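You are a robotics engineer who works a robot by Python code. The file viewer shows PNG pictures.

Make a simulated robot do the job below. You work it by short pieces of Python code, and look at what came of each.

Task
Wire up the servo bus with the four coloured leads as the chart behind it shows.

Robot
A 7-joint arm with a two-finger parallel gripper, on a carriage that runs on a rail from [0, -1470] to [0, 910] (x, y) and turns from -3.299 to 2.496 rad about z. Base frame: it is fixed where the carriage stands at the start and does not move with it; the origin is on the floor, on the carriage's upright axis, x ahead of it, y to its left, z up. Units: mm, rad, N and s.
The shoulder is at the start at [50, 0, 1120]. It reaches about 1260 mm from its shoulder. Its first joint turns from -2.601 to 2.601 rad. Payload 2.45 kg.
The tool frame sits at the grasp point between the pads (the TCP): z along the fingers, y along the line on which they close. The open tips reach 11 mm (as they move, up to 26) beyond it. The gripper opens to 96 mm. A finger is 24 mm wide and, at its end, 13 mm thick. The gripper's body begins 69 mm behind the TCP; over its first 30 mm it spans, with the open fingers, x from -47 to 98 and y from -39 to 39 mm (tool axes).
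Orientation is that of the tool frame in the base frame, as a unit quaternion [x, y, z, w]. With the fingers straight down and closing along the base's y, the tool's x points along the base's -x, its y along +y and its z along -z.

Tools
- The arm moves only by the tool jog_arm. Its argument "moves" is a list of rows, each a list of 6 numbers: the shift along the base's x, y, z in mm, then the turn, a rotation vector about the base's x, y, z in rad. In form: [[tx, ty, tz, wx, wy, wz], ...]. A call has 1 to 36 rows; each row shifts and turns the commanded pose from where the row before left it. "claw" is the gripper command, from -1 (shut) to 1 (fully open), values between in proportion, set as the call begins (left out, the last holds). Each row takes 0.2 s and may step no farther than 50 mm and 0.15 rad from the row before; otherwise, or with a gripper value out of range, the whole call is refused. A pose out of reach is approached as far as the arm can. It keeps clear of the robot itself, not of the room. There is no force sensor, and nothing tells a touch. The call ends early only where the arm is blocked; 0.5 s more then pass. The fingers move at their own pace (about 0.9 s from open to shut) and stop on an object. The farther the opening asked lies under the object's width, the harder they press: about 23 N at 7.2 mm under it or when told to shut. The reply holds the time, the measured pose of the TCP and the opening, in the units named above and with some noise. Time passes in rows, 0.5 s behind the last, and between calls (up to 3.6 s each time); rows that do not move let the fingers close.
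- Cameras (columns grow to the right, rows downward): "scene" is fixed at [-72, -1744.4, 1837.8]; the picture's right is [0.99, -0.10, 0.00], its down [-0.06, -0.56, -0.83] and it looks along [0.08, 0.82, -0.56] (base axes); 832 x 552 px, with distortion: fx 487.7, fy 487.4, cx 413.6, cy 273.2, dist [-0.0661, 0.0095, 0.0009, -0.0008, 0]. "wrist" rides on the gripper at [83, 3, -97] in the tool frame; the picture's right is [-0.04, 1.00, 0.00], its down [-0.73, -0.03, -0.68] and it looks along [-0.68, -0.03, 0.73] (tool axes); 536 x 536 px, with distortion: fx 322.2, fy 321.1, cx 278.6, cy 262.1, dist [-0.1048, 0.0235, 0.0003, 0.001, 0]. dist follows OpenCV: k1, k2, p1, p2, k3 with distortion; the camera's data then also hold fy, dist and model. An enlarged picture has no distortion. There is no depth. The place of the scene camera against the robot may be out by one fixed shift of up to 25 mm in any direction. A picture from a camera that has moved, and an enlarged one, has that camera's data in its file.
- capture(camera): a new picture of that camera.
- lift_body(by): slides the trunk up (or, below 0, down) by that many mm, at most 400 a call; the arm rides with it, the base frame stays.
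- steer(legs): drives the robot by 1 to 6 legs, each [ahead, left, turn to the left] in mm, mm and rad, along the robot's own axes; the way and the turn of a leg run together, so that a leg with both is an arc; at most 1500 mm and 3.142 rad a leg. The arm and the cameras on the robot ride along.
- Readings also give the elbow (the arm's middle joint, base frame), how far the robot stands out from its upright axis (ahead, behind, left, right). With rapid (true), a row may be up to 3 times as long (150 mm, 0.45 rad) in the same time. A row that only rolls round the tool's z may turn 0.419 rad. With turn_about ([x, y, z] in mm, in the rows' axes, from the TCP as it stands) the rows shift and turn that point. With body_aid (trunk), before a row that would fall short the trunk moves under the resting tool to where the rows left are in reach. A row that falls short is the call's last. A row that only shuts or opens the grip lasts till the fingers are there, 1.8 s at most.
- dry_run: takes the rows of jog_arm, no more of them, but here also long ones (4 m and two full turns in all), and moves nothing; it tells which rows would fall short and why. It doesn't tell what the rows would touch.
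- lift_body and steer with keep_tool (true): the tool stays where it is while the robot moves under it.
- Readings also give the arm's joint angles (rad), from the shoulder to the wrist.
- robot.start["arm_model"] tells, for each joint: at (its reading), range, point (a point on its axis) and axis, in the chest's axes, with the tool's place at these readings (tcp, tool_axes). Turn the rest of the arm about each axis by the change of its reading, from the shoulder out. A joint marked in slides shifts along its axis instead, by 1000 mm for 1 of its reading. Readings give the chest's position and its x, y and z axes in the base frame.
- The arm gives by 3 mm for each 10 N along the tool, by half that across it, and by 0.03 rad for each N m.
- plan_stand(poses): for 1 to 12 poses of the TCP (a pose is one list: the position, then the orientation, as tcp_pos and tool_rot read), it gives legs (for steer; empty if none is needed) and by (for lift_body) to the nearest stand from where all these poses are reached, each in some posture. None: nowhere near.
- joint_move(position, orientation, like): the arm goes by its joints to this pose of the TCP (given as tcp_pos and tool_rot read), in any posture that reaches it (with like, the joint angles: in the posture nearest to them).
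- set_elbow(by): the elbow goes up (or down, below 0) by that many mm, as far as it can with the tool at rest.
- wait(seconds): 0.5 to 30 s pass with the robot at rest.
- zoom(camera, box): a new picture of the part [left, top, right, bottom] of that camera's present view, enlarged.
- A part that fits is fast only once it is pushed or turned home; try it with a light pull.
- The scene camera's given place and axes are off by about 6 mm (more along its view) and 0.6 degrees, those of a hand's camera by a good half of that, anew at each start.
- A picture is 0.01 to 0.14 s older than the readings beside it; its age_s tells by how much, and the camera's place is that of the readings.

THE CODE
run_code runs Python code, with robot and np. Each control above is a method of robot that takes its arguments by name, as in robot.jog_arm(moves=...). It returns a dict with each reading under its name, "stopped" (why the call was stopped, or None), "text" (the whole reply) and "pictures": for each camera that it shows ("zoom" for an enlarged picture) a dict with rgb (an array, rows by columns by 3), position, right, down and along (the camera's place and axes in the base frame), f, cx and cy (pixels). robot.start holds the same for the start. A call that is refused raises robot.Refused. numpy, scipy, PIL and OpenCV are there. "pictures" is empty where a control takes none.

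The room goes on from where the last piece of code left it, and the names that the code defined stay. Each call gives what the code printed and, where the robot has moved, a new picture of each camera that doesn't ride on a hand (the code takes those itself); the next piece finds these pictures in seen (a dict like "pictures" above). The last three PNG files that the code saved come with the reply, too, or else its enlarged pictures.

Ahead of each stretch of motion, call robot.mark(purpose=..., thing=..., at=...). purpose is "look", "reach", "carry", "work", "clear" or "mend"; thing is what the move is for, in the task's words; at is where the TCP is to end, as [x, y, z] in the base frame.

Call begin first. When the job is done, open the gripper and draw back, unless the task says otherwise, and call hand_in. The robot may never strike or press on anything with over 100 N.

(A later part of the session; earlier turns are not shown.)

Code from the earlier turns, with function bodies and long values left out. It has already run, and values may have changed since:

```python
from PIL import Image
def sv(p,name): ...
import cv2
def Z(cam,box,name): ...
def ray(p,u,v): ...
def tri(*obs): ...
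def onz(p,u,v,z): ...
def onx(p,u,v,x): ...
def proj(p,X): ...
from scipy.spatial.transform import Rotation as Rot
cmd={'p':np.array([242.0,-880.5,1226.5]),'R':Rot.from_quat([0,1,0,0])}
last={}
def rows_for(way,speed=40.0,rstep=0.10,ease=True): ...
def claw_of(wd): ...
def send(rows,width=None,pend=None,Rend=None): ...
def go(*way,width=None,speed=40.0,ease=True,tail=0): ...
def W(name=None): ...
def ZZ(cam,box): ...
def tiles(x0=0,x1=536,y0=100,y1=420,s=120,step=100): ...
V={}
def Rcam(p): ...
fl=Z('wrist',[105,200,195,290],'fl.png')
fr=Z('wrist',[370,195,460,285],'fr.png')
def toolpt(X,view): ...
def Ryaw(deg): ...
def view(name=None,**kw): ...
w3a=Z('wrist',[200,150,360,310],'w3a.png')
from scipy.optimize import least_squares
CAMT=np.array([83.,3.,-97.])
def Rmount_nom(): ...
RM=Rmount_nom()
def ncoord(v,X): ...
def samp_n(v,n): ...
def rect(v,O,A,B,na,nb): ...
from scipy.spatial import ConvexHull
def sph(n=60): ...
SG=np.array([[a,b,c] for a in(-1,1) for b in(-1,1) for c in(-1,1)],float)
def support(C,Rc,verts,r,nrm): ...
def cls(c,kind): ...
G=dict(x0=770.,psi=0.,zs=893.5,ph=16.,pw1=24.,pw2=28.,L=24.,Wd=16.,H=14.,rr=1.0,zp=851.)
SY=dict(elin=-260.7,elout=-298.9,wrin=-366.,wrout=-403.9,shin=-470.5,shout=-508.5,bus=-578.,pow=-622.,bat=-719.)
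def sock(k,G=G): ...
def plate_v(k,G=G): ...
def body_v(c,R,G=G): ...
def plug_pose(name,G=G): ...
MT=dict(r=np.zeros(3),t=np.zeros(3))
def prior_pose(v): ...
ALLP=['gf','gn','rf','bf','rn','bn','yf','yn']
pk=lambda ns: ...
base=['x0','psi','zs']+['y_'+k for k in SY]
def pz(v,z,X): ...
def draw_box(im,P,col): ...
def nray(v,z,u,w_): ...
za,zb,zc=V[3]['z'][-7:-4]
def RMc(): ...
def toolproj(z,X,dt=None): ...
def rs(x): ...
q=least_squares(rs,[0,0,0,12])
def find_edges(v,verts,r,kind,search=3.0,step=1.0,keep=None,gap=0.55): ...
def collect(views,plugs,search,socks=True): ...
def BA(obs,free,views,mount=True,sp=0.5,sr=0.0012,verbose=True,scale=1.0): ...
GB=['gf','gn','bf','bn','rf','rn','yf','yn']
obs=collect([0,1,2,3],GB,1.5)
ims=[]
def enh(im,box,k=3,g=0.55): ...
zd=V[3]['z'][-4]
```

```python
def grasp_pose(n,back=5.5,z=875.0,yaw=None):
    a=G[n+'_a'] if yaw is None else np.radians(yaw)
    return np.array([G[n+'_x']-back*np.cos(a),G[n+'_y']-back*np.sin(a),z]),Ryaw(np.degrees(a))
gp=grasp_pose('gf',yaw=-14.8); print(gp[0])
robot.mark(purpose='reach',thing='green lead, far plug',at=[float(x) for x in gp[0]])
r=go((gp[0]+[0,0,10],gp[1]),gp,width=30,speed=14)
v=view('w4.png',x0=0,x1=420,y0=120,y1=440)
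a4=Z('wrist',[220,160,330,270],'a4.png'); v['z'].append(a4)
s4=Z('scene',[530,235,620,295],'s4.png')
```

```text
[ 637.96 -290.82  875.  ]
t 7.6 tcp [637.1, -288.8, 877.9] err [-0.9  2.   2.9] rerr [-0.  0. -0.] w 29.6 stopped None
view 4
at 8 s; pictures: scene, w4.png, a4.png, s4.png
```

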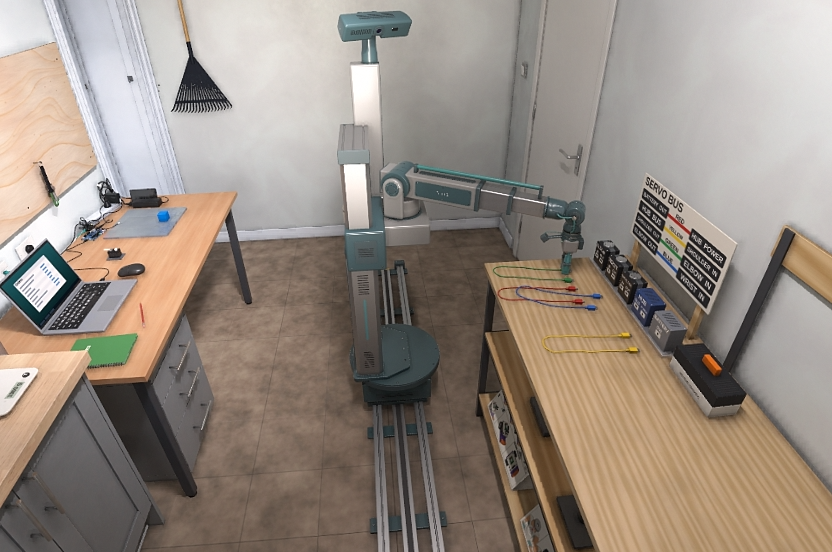

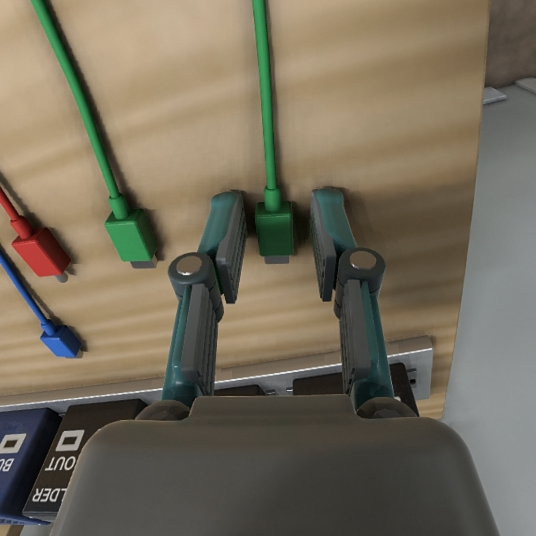

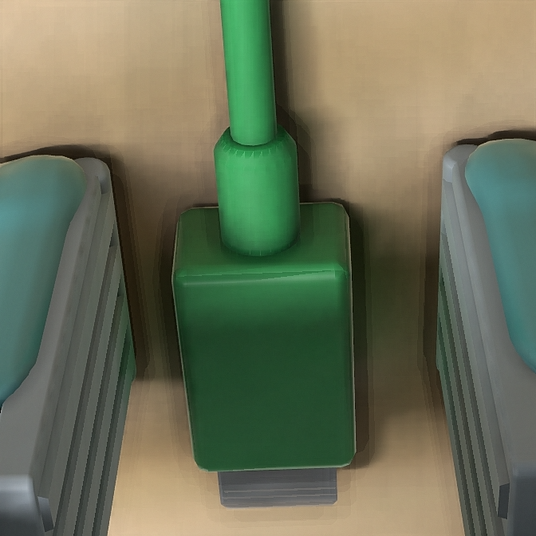

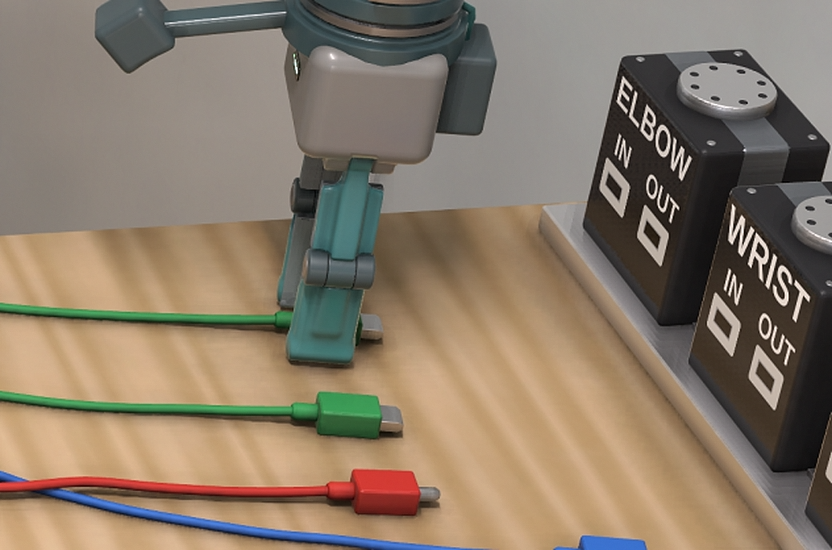

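```python
def initview(i):
    v=V[i]; pt,Rt=prior_pose(v); v['d']=np.zeros(6); v['P']=pt; v['Rt']=Rt; v['C']=pt+Rt.apply(CAMT+MT['t']); v['Rc']=Rt*RMc()
print(V[4]['full']['position']-V[4]['cmd'][1].apply(CAMT), V[4]['tcp'], V[4]['full']['age_s'])
print(last['text'])
initview(4)
o4=collect([4],GB,3.0); BA(o4,[],[4],mount=False,sp=1.5,verbose=False)
o4=collect([4],GB,1.0); s=BA(o4,[],[4],mount=False,sp=1.5)
```

```text
[ 637.88 -287.8   875.7 ] [ 637.1 -288.8  877.9] 0.114
time: 7.6
tcp_pos: [637.1, -288.8, 877.9]
tool_rot: [0.129, 0.992, -0.001, 0.0]
gripper_width: 29.6
joint angles: [0.457, 1.531, 0.098, 0.098, -0.002, -1.531, -0.197]
elbow: [547.8, -244.3, 1095.6]
joints allow a turn about the tool's z of: [3.142, -2.793]
trunk travel left (down, up): [-625.0, 85.0]
robot x, y, heading: [-2.2, -1.0, -0.001]
stands out: [687.0, 219.0, 1120.0, 1680.0]
chest position: [0.3, 0.1, 1120.4]
chest axes: [[1.0, 0.0, 0.0], [0.0, 1.0, 0.0], [0.0, 0.0, 1.0]]

4 d [ 0.53 -0.17  0.1  -1.42  0.26 -1.32] P-cmd [0.23 1.51 1.31] rot [-1.36  0.   -1.62] sd [0.09 0.07 0.12 0.6  0.66 0.27]
[(4, 'shout', 25, 0.02), (4, 'bus', 20, 0.03), (4, 'gf', 31, 0.13), (4, 'gn', 42, 0.09), (4, 'bf', 45, 0.07), (4, 'rf', 38, 0.05)]
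at 8 s; pictures: none, as the robot has not moved
```

```python
def shift(d,n=1,width=None,tail=0):
    d=np.array(d,float)
    return send([[float(x) for x in d/n]+[0,0,0]]*n+[[0]*6]*tail,width,cmd['p']+d)
r=shift([-0.3,-1.3,-1.2],1,width=0,tail=2)
v=view('w5.png',x0=0,x1=220,y0=160,y1=470)
a5=Z('wrist',[230,170,320,280],'a5.png'); v['z'].append(a5)
```

```text
t 8.3 tcp [637.2, -290.5, 875.7] err [-0.5  1.6  1.9] rerr [ 0.  0. -0.] w 16.0 stopped None
view 5
at 8 s; pictures: scene, w5.png, a5.png
```

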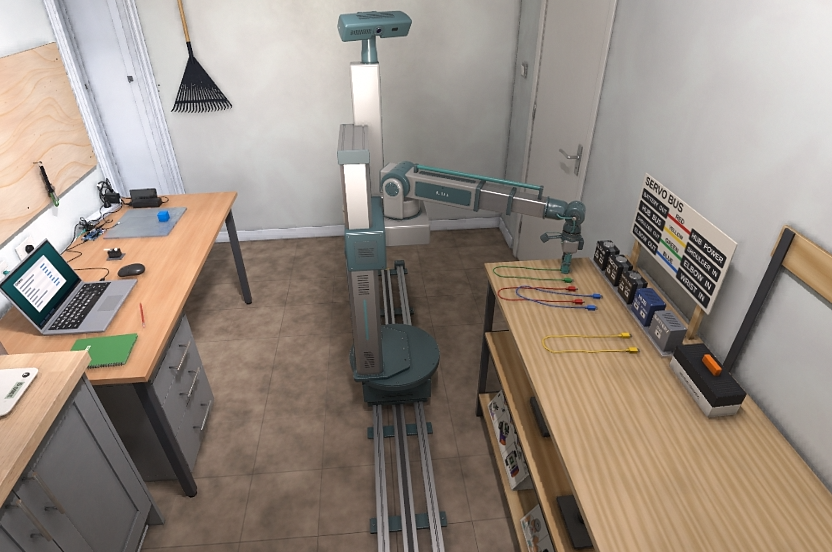

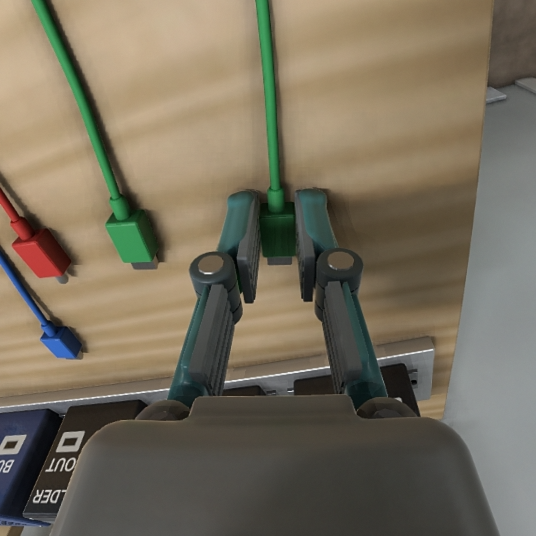

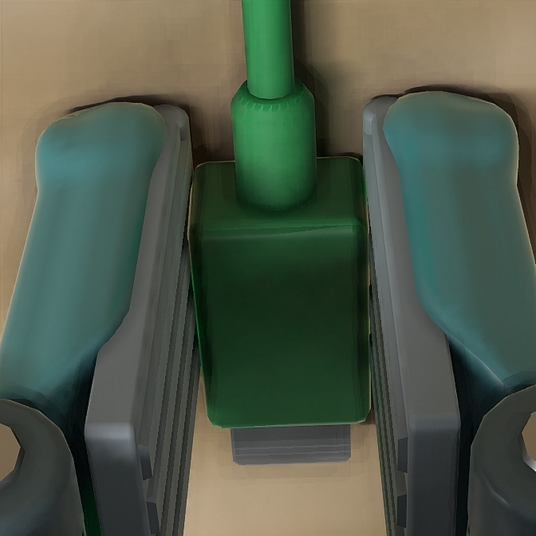

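```python
initview(5)
oth=['gn','rf','bf']
o5=collect([5],oth,3.0); BA(o5,[],[5],mount=False,sp=1.5,verbose=False)
o5=collect([5],oth,1.0); s=BA(o5,[],[5],mount=False,sp=1.5)
def hit(v,z,u,w_,zz):
    o,d=nray(v,z,u,w_); return o+d*(zz-o[2])/d[2]
v=V[5]
def totool(v,X): return v['Rt'].inv().apply(np.array(X)-v['P'])
for k,(u,w_,zz) in dict(bfl=(206,427,5.3),bfr=(370,423,5.3),bbl=(192,162,-5.3),bbr=(364,155,-5.3),tl=(232,464,1.9),tr=(351,461,1.9)).items():
    print(k,totool(v,hit(v,a5,u,w_,G['zp']+zz)))
print('plug centre in tool', totool(v,plug_pose('gf')[0]))
Image.fromarray(enh(a5['rgb'],[160,130,400,490],3)).save('a.png')
```

```text
5 d [ 0.41  0.41  0.83 -1.03 -0.11 -1.07] P-cmd [0.25 2.14 1.81] rot [-0.22 -0.7  -1.38] sd [0.09 0.12 0.15 0.57 0.66 0.27]
[(5, 'shout', 38, 0.02), (5, 'bus', 35, 0.04), (5, 'gn', 43, 0.09), (5, 'rf', 35, 0.05), (5, 'bf', 45, 0.06)]
bfl [-17.35  -7.97  16.93]
bfr [-17.44   7.96  16.93]
bbl [ 5.94 -7.92 27.51]
bbr [ 6.07  7.9  27.51]
tl [-25.58  -6.06  20.33]
tr [-25.63   6.12  20.33]
plug centre in tool [-5.75 -0.79 22.22]
at 8 s; pictures: a.png
```

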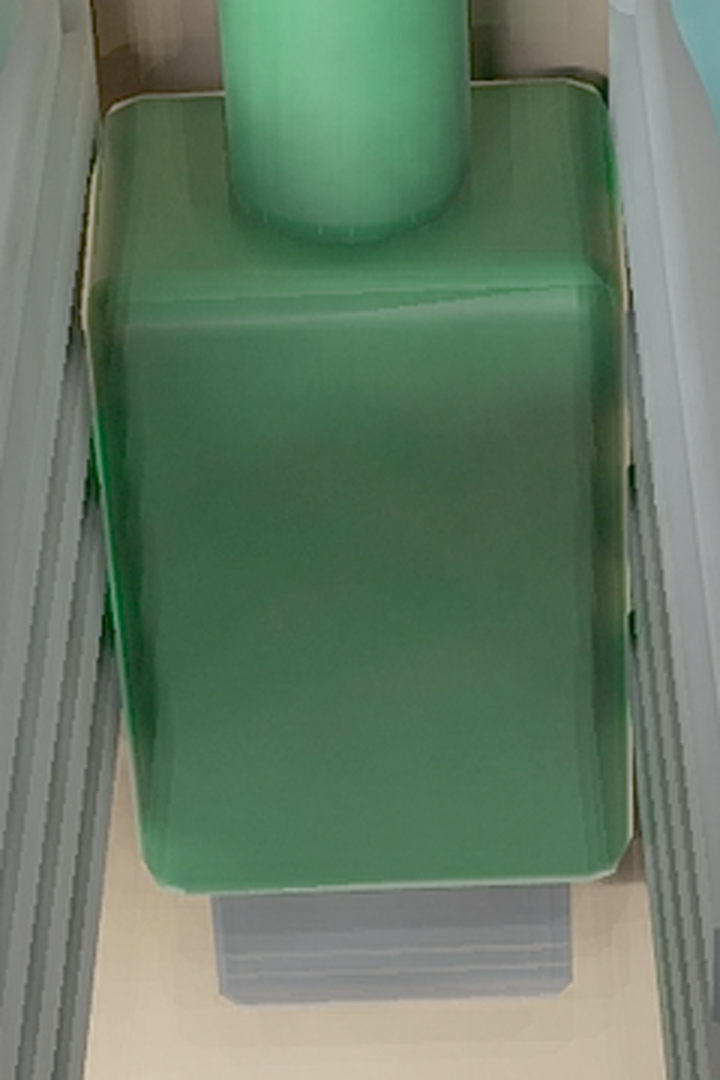

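```python
HP=dict(c=np.array([-5.7,0,22.2]))
S=sock('elin'); pre=np.array([S[0]-25.8-8,S[1]-0.8,S[2]+22.2-0.3])
robot.mark(purpose='carry',thing='green lead, plug to ELBOW IN',at=[float(S[0]-17.7),float(S[1]),float(S[2]+22.2)])
r=go((cmd['p']+[6,0,22],Ryaw(-13)),(pre+[-22,-2,0],Ryaw(-1)),(pre,Ryaw(0)),speed=24,tail=1)
v=view('w6.png',x0=0,x1=420,y0=160,y1=420)
a6=Z('wrist',[230,190,320,330],'a6.png'); v['z'].append(a6)
s6=Z('scene',[560,225,640,280],'s6.png')
```

```text
t 10.3 tcp [735.7, -262.9, 916.7] err [-1.  -0.7  3. ] rerr [ 0. -0. -0.] w 16.0 stopped None
view 6
at 10 s; pictures: scene, w6.png, a6.png, s6.png
```

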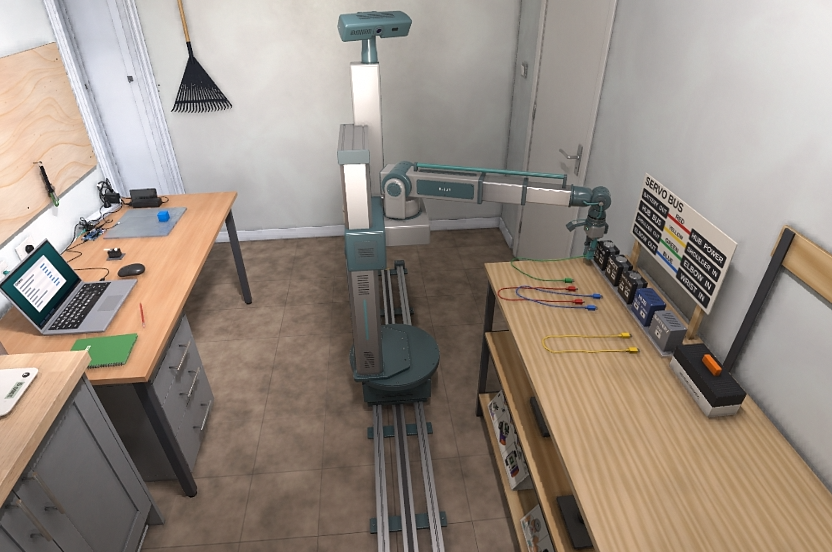

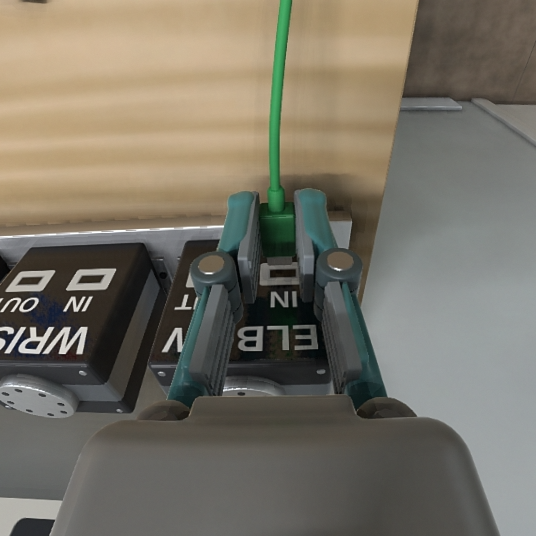

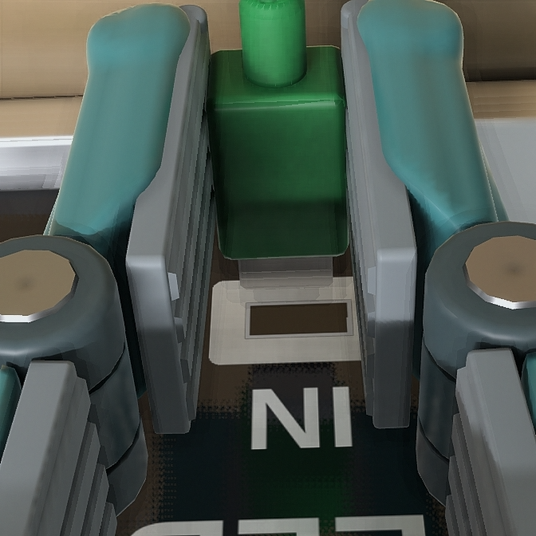

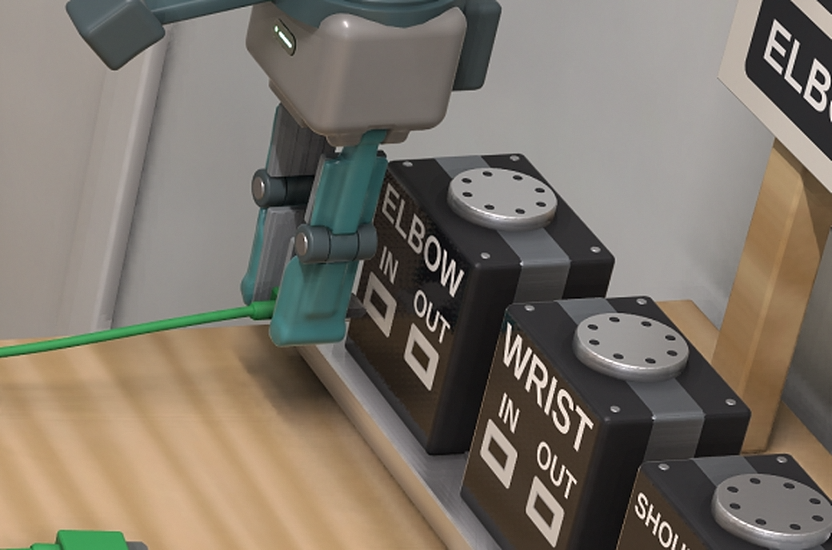

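```python
def fitview(i,plugs=(),sp=1.5,verbose=True):
    initview(i)
    o=collect([i],plugs,3.0); BA(o,[],[i],mount=False,sp=sp,verbose=False,scale=4)
    o=collect([i],plugs,1.5); BA(o,[],[i],mount=False,sp=sp,verbose=False,scale=2)
    o=collect([i],plugs,0.6); BA(o,[],[i],mount=False,sp=sp,verbose=verbose)
    V[i]['obs']=o
    return V[i]
def toolray(z,u,w_):
    d=RMc().apply([(u-z['cx'])/z['f'],(w_-z['cy'])/z['f'],1]); return CAMT+MT['t'],d/np.linalg.norm(d)
def toolhit(z,u,w_,zz):
    o,d=toolray(z,u,w_); return o+d*(zz-o[2])/d[2]
def toolrect(v,zz,x0=12,x1=-34,y0=-14,y1=14,res=0.05):
    xs=np.arange(x0,x1,-res); ys=np.arange(y0,y1,res); Yg,Xg=np.meshgrid(ys,xs)
    X=np.stack([Xg,Yg,np.full_like(Xg,zz)],-1).reshape(-1,3)
    Y=RMc().inv().apply(X-(CAMT+MT['t'])); c,ok=samp_n(v,Y[:,:2]/Y[:,2:])
    return c.reshape(len(xs),len(ys),3)
def poly(im,P,col,closed=True): cv2.polylines(im,[np.round(np.array(P)*8).astype(np.int32)],closed,col,1,cv2.LINE_AA,3)
v=fitview(6)
print('socket in tool',totool(v,sock('elin')))
im=cv2.resize(a6['rgb'],None,fx=2,fy=2,interpolation=cv2.INTER_CUBIC)
poly(im,pz(v,a6,plate_v('elin'))*2+.5,(255,0,0))
poly(im,pz(v,a6,sock('elin')+np.array([[0,a*6.6,b*2.8] for a,b in((-1,-1),(1,-1),(1,1),(-1,1))]))*2+.5,(255,255,0))
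Image.fromarray(im[300:900,300:900]).save('a.png')
Image.fromarray((((np.hstack([toolrect(V[5],18.5),toolrect(V[6],18.5)])/255)**.6)*255).astype(np.uint8)).save('b.png')
```

```text
6 d [-0.62 -0.06 -0.29  3.01 -0.25 -3.  ] P-cmd [-1.05 -0.41  1.64] rot [ 4.13 -1.52 -4.37] sd [0.13 0.06 0.13 0.72 1.07 0.72]
[(6, 'elin', 16, 0.01), (6, 'wrin', 36, 0.03), (6, 'wrout', 37, 0.03)]
socket in tool [-34.81   1.26  23.6 ]
at 10 s; pictures: a.png, b.png
```

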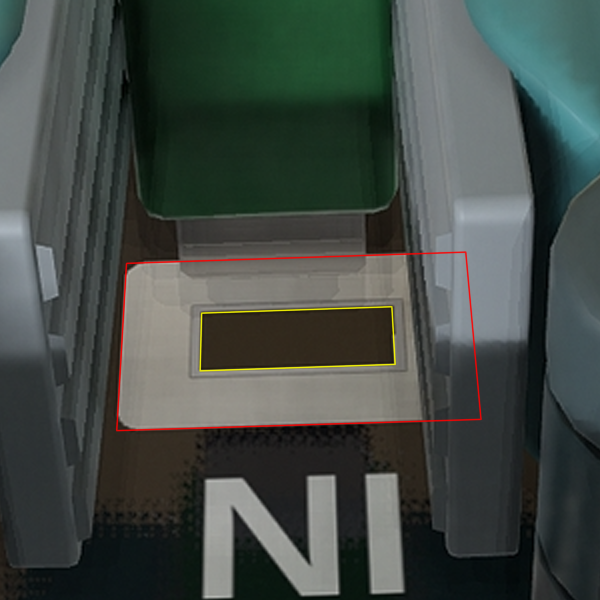

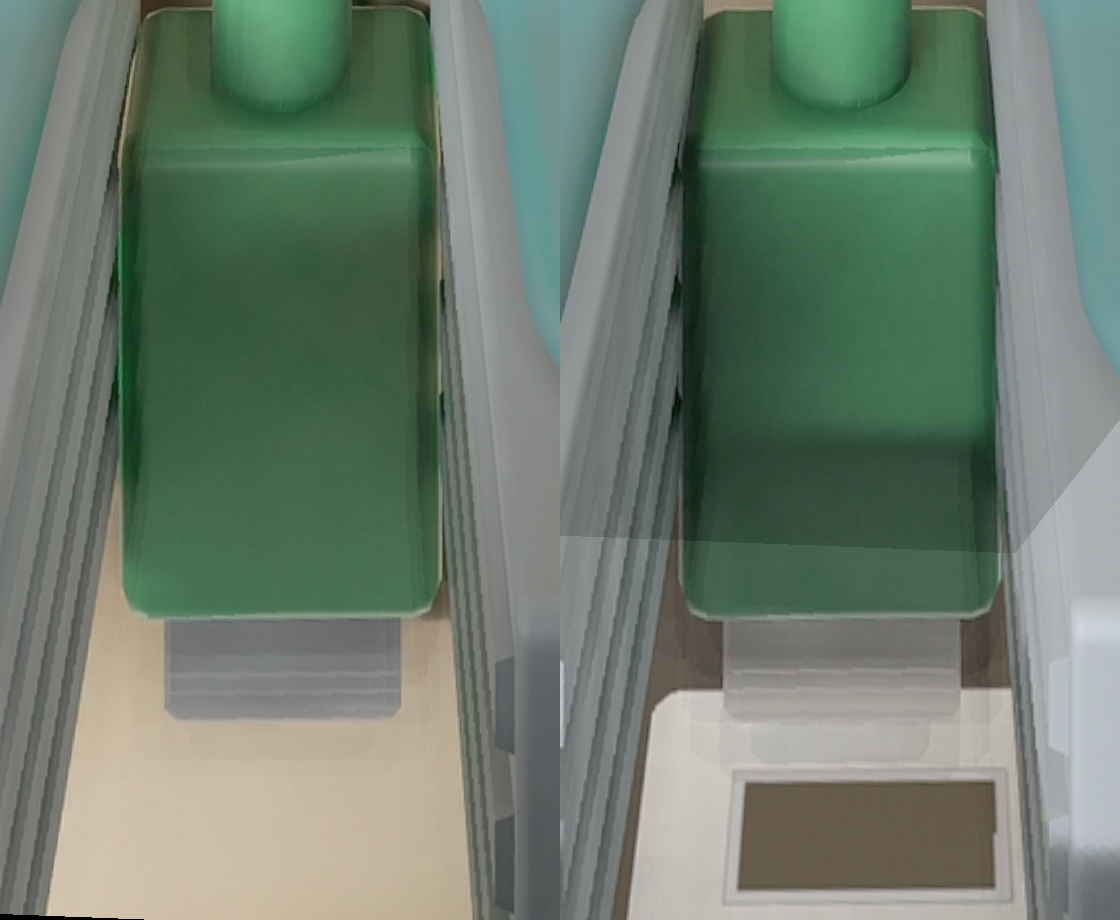

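```python
V[4]['obs']=o4; V[5]['obs']=o5
for i in range(4): V[i]['obs']=[o for o in obs if o[0]==i and o[2][0]!='y']
allobs=[o for i in V for o in V[i]['obs']]
G0=dict(G)
s=BA(allobs,base+['zp','L','Wd','H','rr','ph','pw1','pw2']+pk(['gf','gn','rf','bf','rn','bn']),list(V),sp=0.7,sr=0.0015)
print('socket in tool',totool(V[6],sock('elin')),'plug',totool(V[5],plug_pose('gf')[0]))
```

```text
x0=770.225(0.47) psi=-0.001(0.00) zs=891.715(0.44) y_elin=-261.313(0.47) y_elout=-299.261(0.46) y_wrin=-366.235(0.45) y_wrout=-404.226(0.45) y_shin=-471.165(0.46) y_shout=-509.132(0.47) y_bus=-579.086(0.50) y_pow=-623.038(0.51) y_bat=-719.951(0.55) zp=853.326(0.40) L=23.409(0.14) Wd=15.336(0.09) H=11.340(0.16) rr=0.854(0.21) ph=16.221(0.03) pw1=24.081(0.04) pw2=28.310(0.06) gf_x=643.288(0.38) gf_y=-292.218(0.35) gf_a=-0.259(0.00) gn_x=626.459(0.36) gn_y=-358.040(0.33) gn_a=-0.247(0.00) rf_x=621.218(0.37) rf_y=-411.412(0.33) rf_a=-0.157(0.00) bf_x=691.126(0.45) bf_y=-464.284(0.39) bf_a=-0.258(0.01) rn_x=616.642(0.42) rn_y=-487.481(0.35) rn_a=-0.197(0.01) bn_x=646.295(0.47) bn_y=-524.414(0.38) bn_a=-0.187(0.01)
mount [ 0.95 -0.85  1.43] [0.66 1.13 1.42]
0 d [ 0.12  0.26  0.26  1.   -0.32  0.54] P-cmd [0.27 0.59 0.11] rot [ 1.11 -0.95  0.31] sd [0.63 0.62 0.57 0.79 0.98 0.88]
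1 d [-0.13 -0.77 -0.24 -1.17  0.29 -0.37] P-cmd [ 1.31 -0.22 -0.42] rot [-1.55  1.02 -0.49] sd [0.42 0.42 0.38 0.72 0.94 0.78]
2 d [-0.46  0.04 -0.77 -1.58  1.37 -0.1 ] P-cmd [-0.63  0.56 -1.48] rot [-1.56  1.53 -0.7 ] sd [0.29 0.29 0.32 0.68 0.93 0.67]
3 d [ 0.29  0.3   0.4   0.54 -1.22  2.56] P-cmd [0.24 0.5  1.04] rot [ 0.72 -1.52  3.52] sd [0.32 0.32 0.31 0.67 0.87 0.67]
4 d [ 0.45 -0.19  0.04 -1.06  0.24 -0.27] P-cmd [0.15 1.48 1.25] rot [-1.   -0.02 -0.58] sd [0.33 0.32 0.32 0.88 0.9  0.68]
5 d [ 0.35  0.37  0.73 -0.89 -0.06 -0.05] P-cmd [0.18 2.11 1.71] rot [-0.07 -0.65 -0.36] sd [0.33 0.33 0.33 0.81 0.92 0.68]
6 d [-0.62 -0.   -0.42  2.7  -0.1  -2.52] P-cmd [-1.05 -0.35  1.51] rot [ 3.81 -1.37 -3.9 ] sd [0.38 0.37 0.35 0.98 1.32 0.98]
[(0, 'elout', 29, 0.08), (0, 'wrin', 39, 0.06), (0, 'bus', 18, 0.09), (0, 'pow', 42, 0.04), (0, 'bat', 40, 0.05), (0, 'gn', 42, 0.08), (0, 'rf', 47, 0.09), (0, 'rn', 48, 0.1), (1, 'elin', 38, 0.05), (1, 'wrout', 38, 0.07), (1, 'shin', 37, 0.03), (1, 'shout', 37, 0.03), (1, 'bus', 40, 0.03), (1, 'pow', 41, 0.03), (1, 'bat', 41, 0.01), (1, 'gf', 48, 0.04), (1, 'gn', 47, 0.05), (1, 'bf', 42, 0.1), (1, 'bn', 42, 0.05), (1, 'rn', 43, 0.09), (2, 'elin', 35, 0.03), (2, 'elout', 37, 0.02), (2, 'wrin', 37, 0.02), (2, 'wrout', 37, 0.03), (2, 'shin', 37, 0.02), (2, 'shout', 37, 0.02), (2, 'bus', 11, 0.03), (2, 'pow', 43, 0.03), (2, 'gf', 38, 0.06), (2, 'gn', 41, 0.08), (2, 'bf', 40, 0.05), (2, 'bn', 34, 0.07), (2, 'rf', 41, 0.12), (2, 'rn', 22, 0.12), (3, 'elout', 37, 0.02), (3, 'wrin', 31, 0.03), (3, 'shin', 36, 0.02), (3, 'shout', 38, 0.02), (3, 'bus', 40, 0.03), (3, 'pow', 8, 0.01), (3, 'gf', 41, 0.07), (3, 'gn', 43, 0.07), (3, 'bf', 44, 0.06), (3, 'rf', 35, 0.05), (4, 'shout', 25, 0.01), (4, 'bus', 20, 0.02), (4, 'gf', 31, 0.11), (4, 'gn',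 42, 0.04), (4, 'bf', 45, 0.03), (4, 'rf', 38, 0.04), (5, 'shout', 38, 0.01), (5, 'bus', 35, 0.03), (5, 'gn', 43, 0.04), (5, 'rf', 35, 0.03), (5, 'bf', 45, 0.04), (6, 'elin', 16, 0.01), (6, 'wrin', 36, 0.02), (6, 'wrout', 37, 0.03)]
socket in tool [-34.79   1.27  23.5 ] plug [-5.81 -0.74 22.19]
at 10 s; pictures: none, as the robot has not moved
```

```python
r=shift([6.5,1.3,-1.3],2,tail=1)
def near(k,tag,plugs=()):
    v=view(None,x0=0,x1=536,y0=190,y1=400); i=len(V)-1
    a=ZZ('wrist',[232,195,322,305]); v['z'].append(a); v['a']=a
    fitview(i,plugs); st=totool(v,sock(k)); print('socket in tool',st)
    sv(a,'a.png')
    return v,st
v,st=near('elin','')
s7=Z('scene',[580,240,620,267],'s7.png')
```

```text
t 11.1 tcp [741.7, -262.0, 914.8] err [-1.5 -1.1  2.4] rerr [ 0.  0. -0.] w 16.0 stopped None
view 7

7 d [-1.4  -0.8   0.13  1.49  0.08 -1.97] P-cmd [-2.31 -1.49  1.34] rot [ 2.27 -0.62 -3.27] sd [0.17 0.09 0.17 0.85 1.07 0.79]
[(7, 'elout', 9, 0.02), (7, 'wrin', 36, 0.02), (7, 'wrout', 37, 0.02)]
socket in tool [-29.58   1.11  22.  ]
at 11 s; pictures: scene, a.png, s7.png
```

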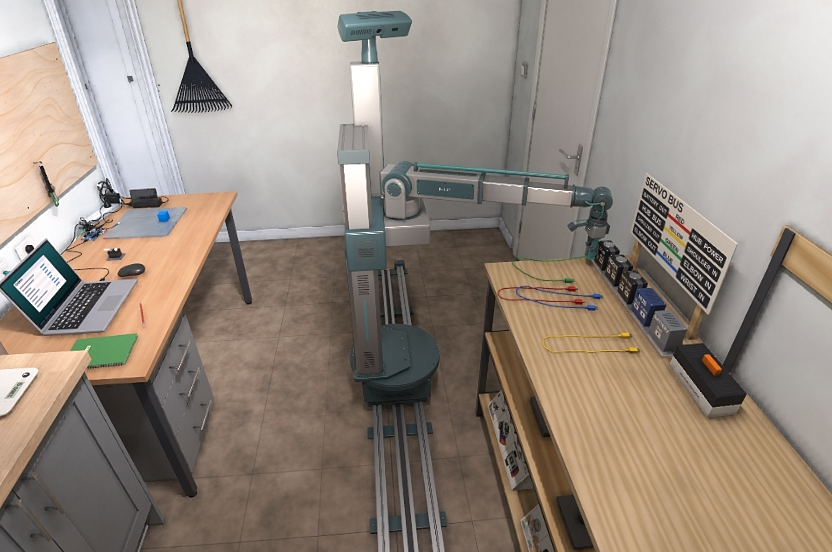

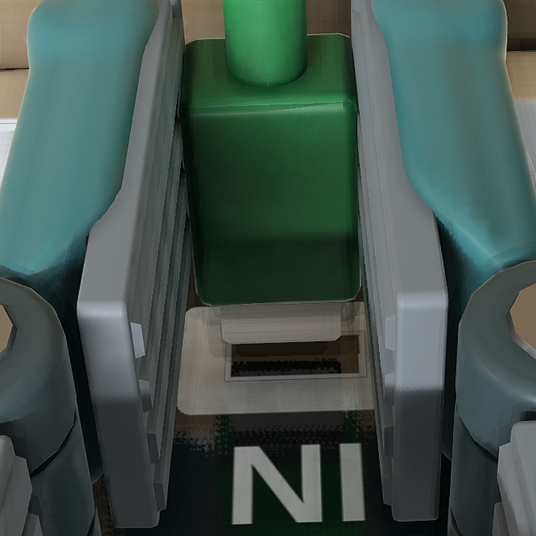

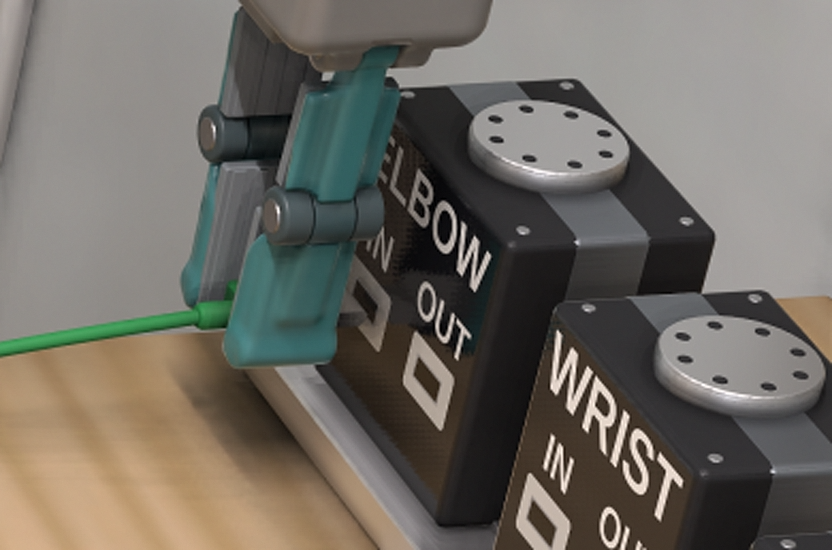

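```python
def path(ds,width=None):
    ds=[np.array(d,float) for d in ds]
    return send([[float(x) for x in d]+[0,0,0] for d in ds],width,cmd['p']+sum(ds))
_cls=cls
def cls(c,kind):
    if kind=='plate': return (np.minimum(c[...,0],c[...,1])-PT[0])/400
    return _cls(c,kind)
PT=[135]
def collect(views,plugs,search,socks=True):
    out=[]
    for i in views:
        v=V[i]
        for k in (SY if socks else []):
            best=None
            for th in ((135,110) if k=='bat' else (135,100,75)):
                PT[0]=th; e=find_edges(v,plate_v(k),0,'plate',search,step=2.0)
                if e is not None and (best is None or len(e[0])>len(best[0])+2): best=e
                if best is not None and len(best[0])>=34: break
            if best is not None and len(best[0])>=8: out.append((i,'s',k,*best))
        for n in plugs:
            c,R=plug_pose(n)
            e=find_edges(v,body_v(c,R),G['rr'],n[0],search,step=1.5,keep=None)
            if e is not None and len(e[0])>=12: out.append((i,'p',n,*e))
    return out
r=path([[2,1.15,0.2],[1.5,0,0],[1.5,0,0],[0,0,0]])
v,st=near('elin','')
s7=Z('scene',[580,240,620,267],'s7.png')
```

```text
t 12.0 tcp [743.7, -260.0, 915.2] err [-4.5 -0.3  2.6] rerr [ 0.  0. -0.] w 16.0 stopped None
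view 8

8 d [-0.71 -0.67  0.43  1.85  0.1  -2.34] P-cmd [-3.19 -0.68  1.7 ] rot [ 2.43 -0.39 -4.17] sd [0.17 0.09 0.18 0.85 1.06 0.76]
[(8, 'elout', 16, 0.02), (8, 'wrin', 36, 0.02), (8, 'wrout', 31, 0.02)]
socket in tool [-25.47  -0.85  22.55]
at 12 s; pictures: scene, a.png, s7.png
```

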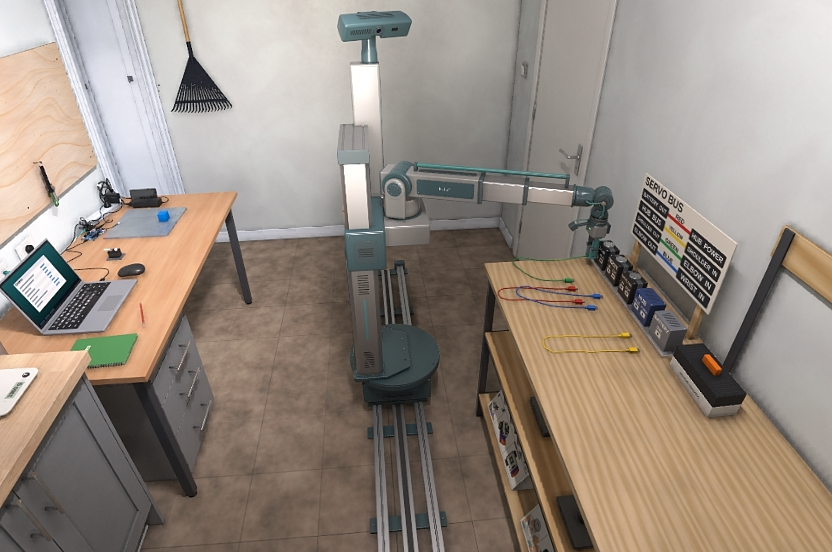

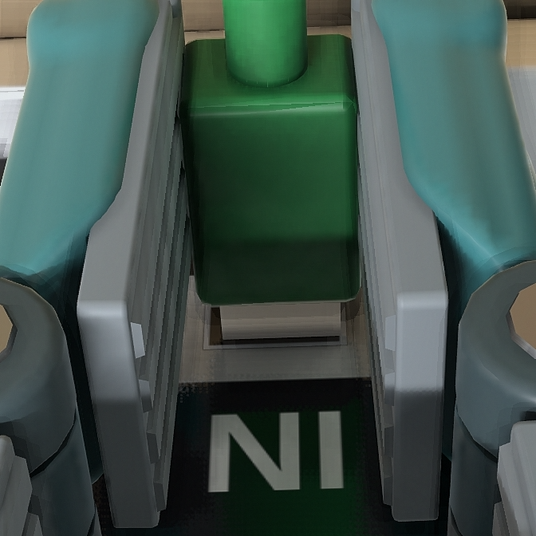

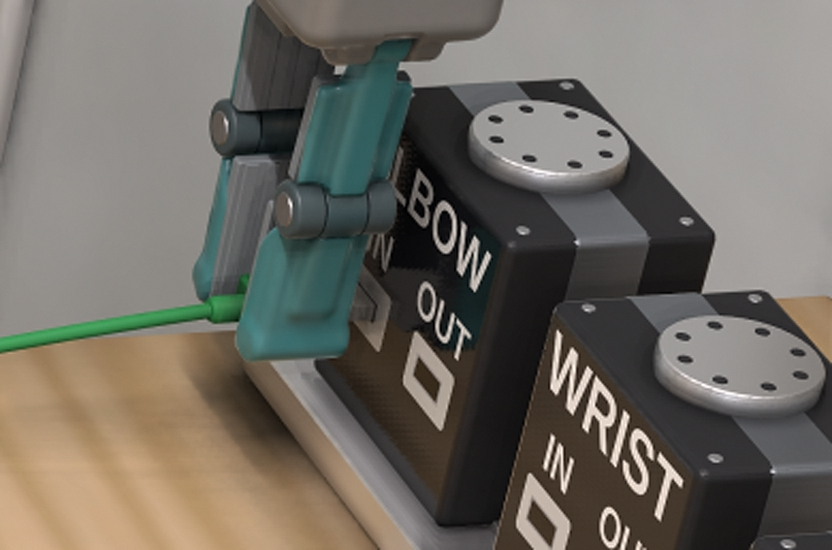

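```python
robot.mark(purpose='work',thing='green lead, press plug into ELBOW IN',at=[752.8,-261.3,914.0])
r=path([[1.5,-0.7,-0.2],[3,-0.1,0],[3,0,0],[3.2,0,0],[0,0,0]])
v,st=near('elin','')
s7=Z('scene',[580,240,620,267],'s7.png')
```

```text
t 13.1 tcp [752.1, -261.3, 916.5] err [-6.8 -0.8  4.1] rerr [ 0.    0.01 -0.  ] w 16.0 stopped None
view 9

9 d [-2.71 -0.2  -0.23  1.6   0.68 -2.14] P-cmd [-6.65 -0.45  1.93] rot [ 2.35  2.06 -4.41] sd [0.16 0.1  0.18 0.91 1.07 0.76]
[(9, 'elout', 18, 0.02), (9, 'wrin', 35, 0.01), (9, 'wrout', 25, 0.02)]
socket in tool [-18.29  -0.3   22.54]
at 13 s; pictures: scene, a.png, s7.png
```

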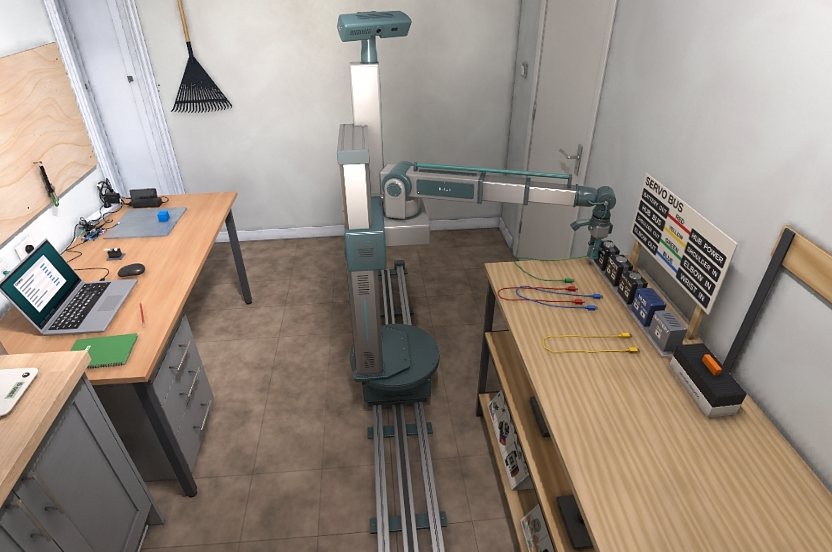

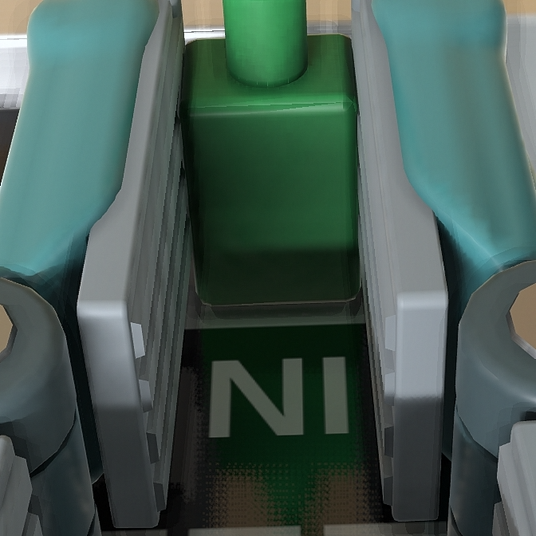

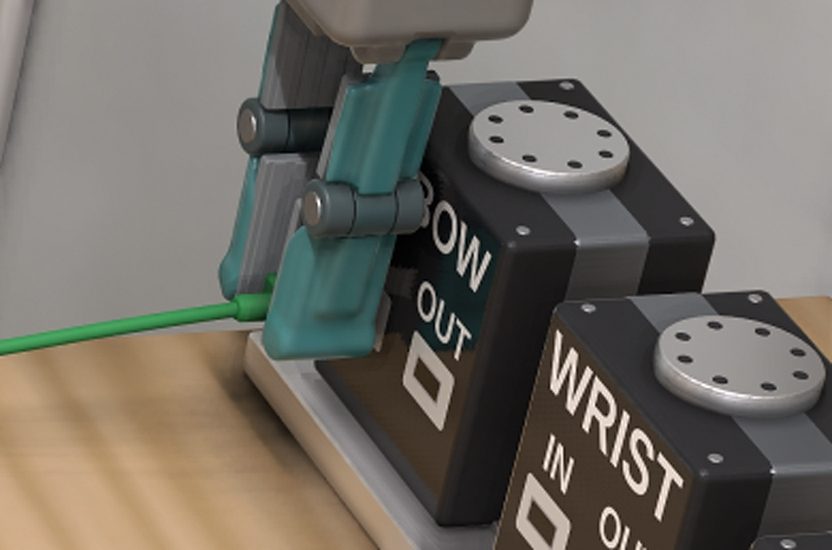

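```python
r=path([[2.5,0,0],[0,0,0]])
v,st=near('elin','')
Image.fromarray((((np.hstack([toolrect(V[j],18.5) for j in (8,9,10)])/255)**.6)*255).astype(np.uint8)).save('b.png')
```

```text
t 13.6 tcp [752.2, -261.2, 916.6] err [-9.2 -0.7  4.2] rerr [ 0.    0.01 -0.01] w 16.0 stopped None
view 10

10 d [-3.2  -0.23 -0.17  1.77  1.08 -2.1 ] P-cmd [-8.63 -0.42  2.02] rot [ 2.39  5.02 -4.64] sd [0.16 0.1  0.18 0.91 1.07 0.76]
[(10, 'elout', 19, 0.02), (10, 'wrin', 35, 0.02), (10, 'wrout', 25, 0.04)]
socket in tool [-17.83  -0.32  22.57]
at 14 s; pictures: scene, a.png, b.png
```

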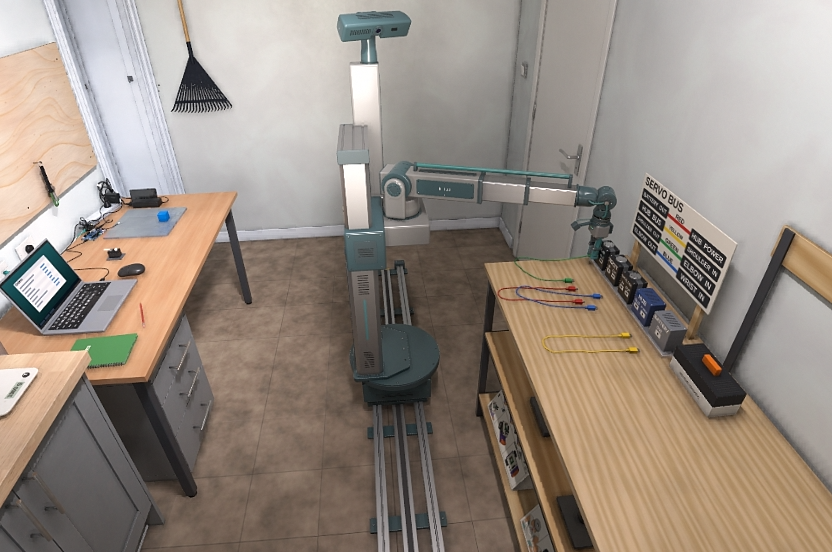

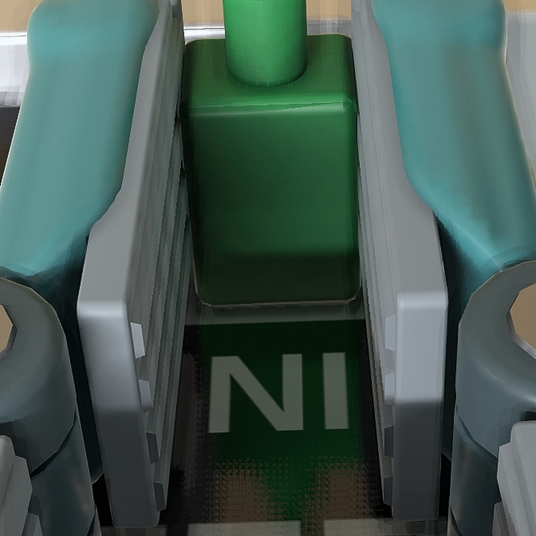

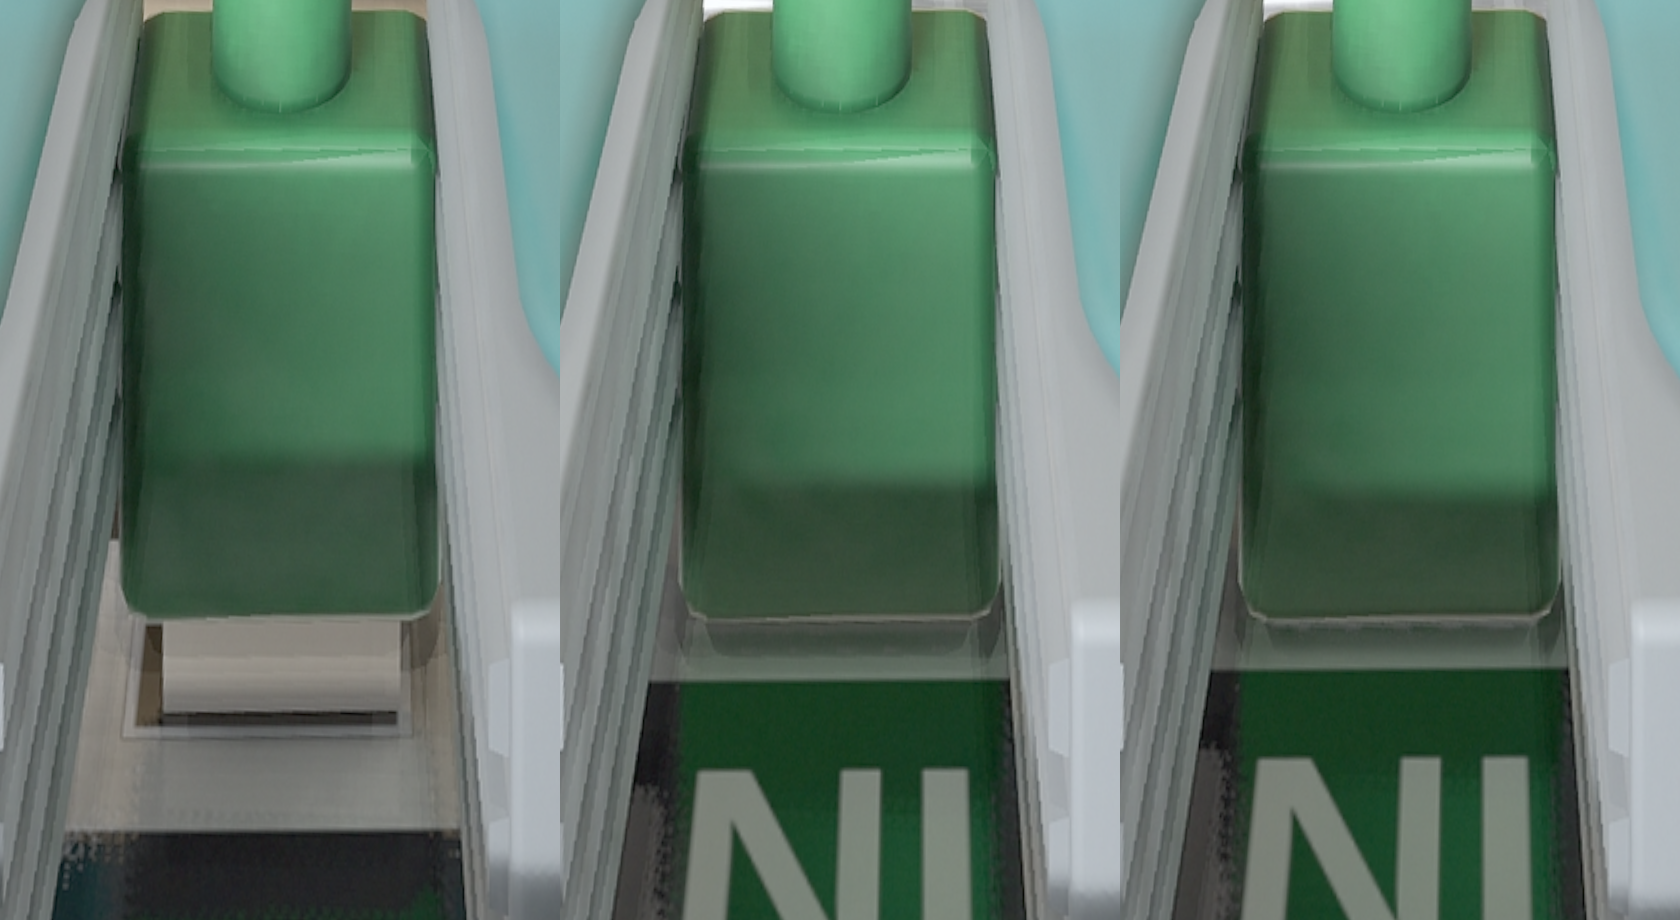

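```python
robot.mark(purpose='work',thing='green lead, light pull on plug in ELBOW IN',at=[752.5,-261.3,914.0])
r=path([[-5,0,0],[-5,0,0],[-2.6,0,0],[0,0,0]])
v,st=near('elin','')
Image.fromarray((((np.hstack([toolrect(V[j],18.5) for j in (10,11)])/255)**.6)*255).astype(np.uint8)).save('b.png')
```

```text
t 14.5 tcp [751.7, -261.3, 916.1] err [ 2.9 -0.8  3.7] rerr [-0.   -0.01  0.  ] w 16.0 stopped None
view 11

11 d [ 1.74 -0.37  0.04 -0.63 -0.74  0.55] P-cmd [ 3.83 -0.54  1.76] rot [-0.8  -4.2   1.08] sd [0.17 0.1  0.18 0.88 1.06 0.79]
[(11, 'elout', 19, 0.01), (11, 'wrin', 35, 0.03), (11, 'wrout', 25, 0.03)]
socket in tool [-17.76  -0.24  22.48]
at 15 s; pictures: scene, a.png, b.png
```

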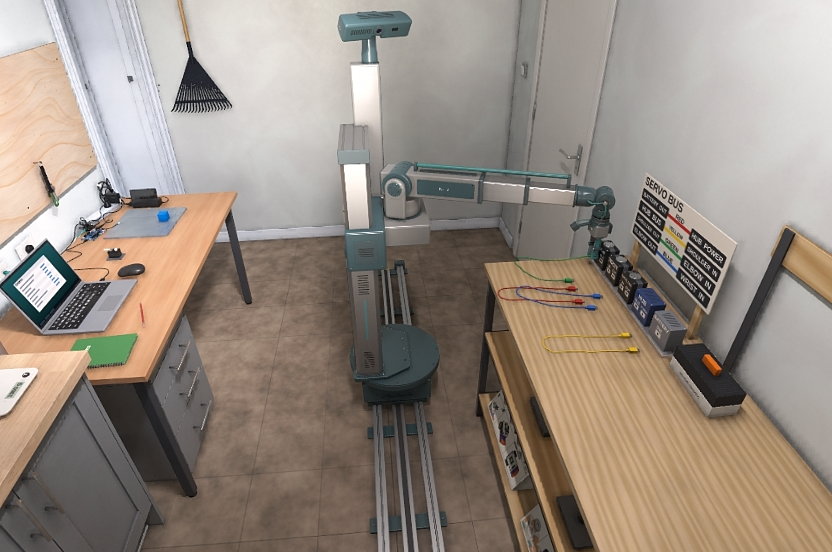

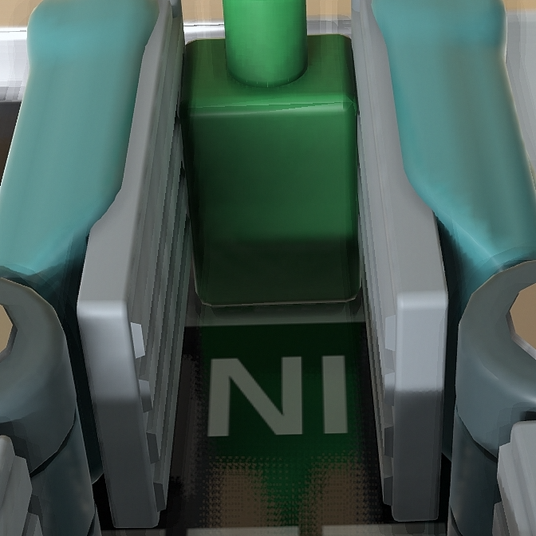

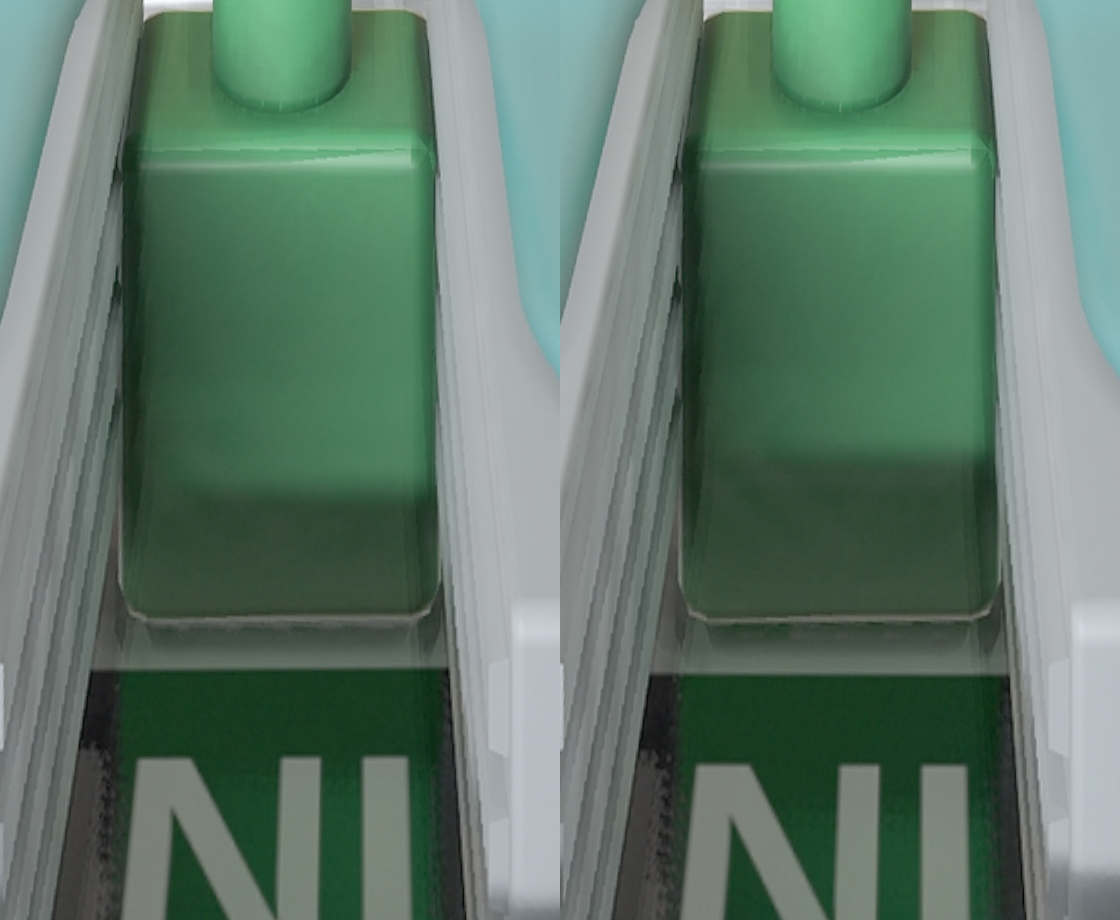

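```python
v,st=near('elin','')
print(v['full']['position'],V[11]['full']['position'])
sA=Z('scene',[485,235,645,335],'sA.png')
```

```text
view 12

12 d [ 1.75 -0.38  0.03 -0.65 -0.83  0.56] P-cmd [ 3.83 -0.54  1.75] rot [-0.82 -4.29  1.09] sd [0.16 0.1  0.17 0.88 1.04 0.78]
[(12, 'elout', 19, 0.02), (12, 'wrin', 35, 0.03), (12, 'wrout', 25, 0.04)]
socket in tool [-17.76  -0.24  22.47]
[ 668.8 -257.3 1010.5] [ 668.8 -257.3 1010.5]
at 15 s; pictures: a.png, sA.png
```

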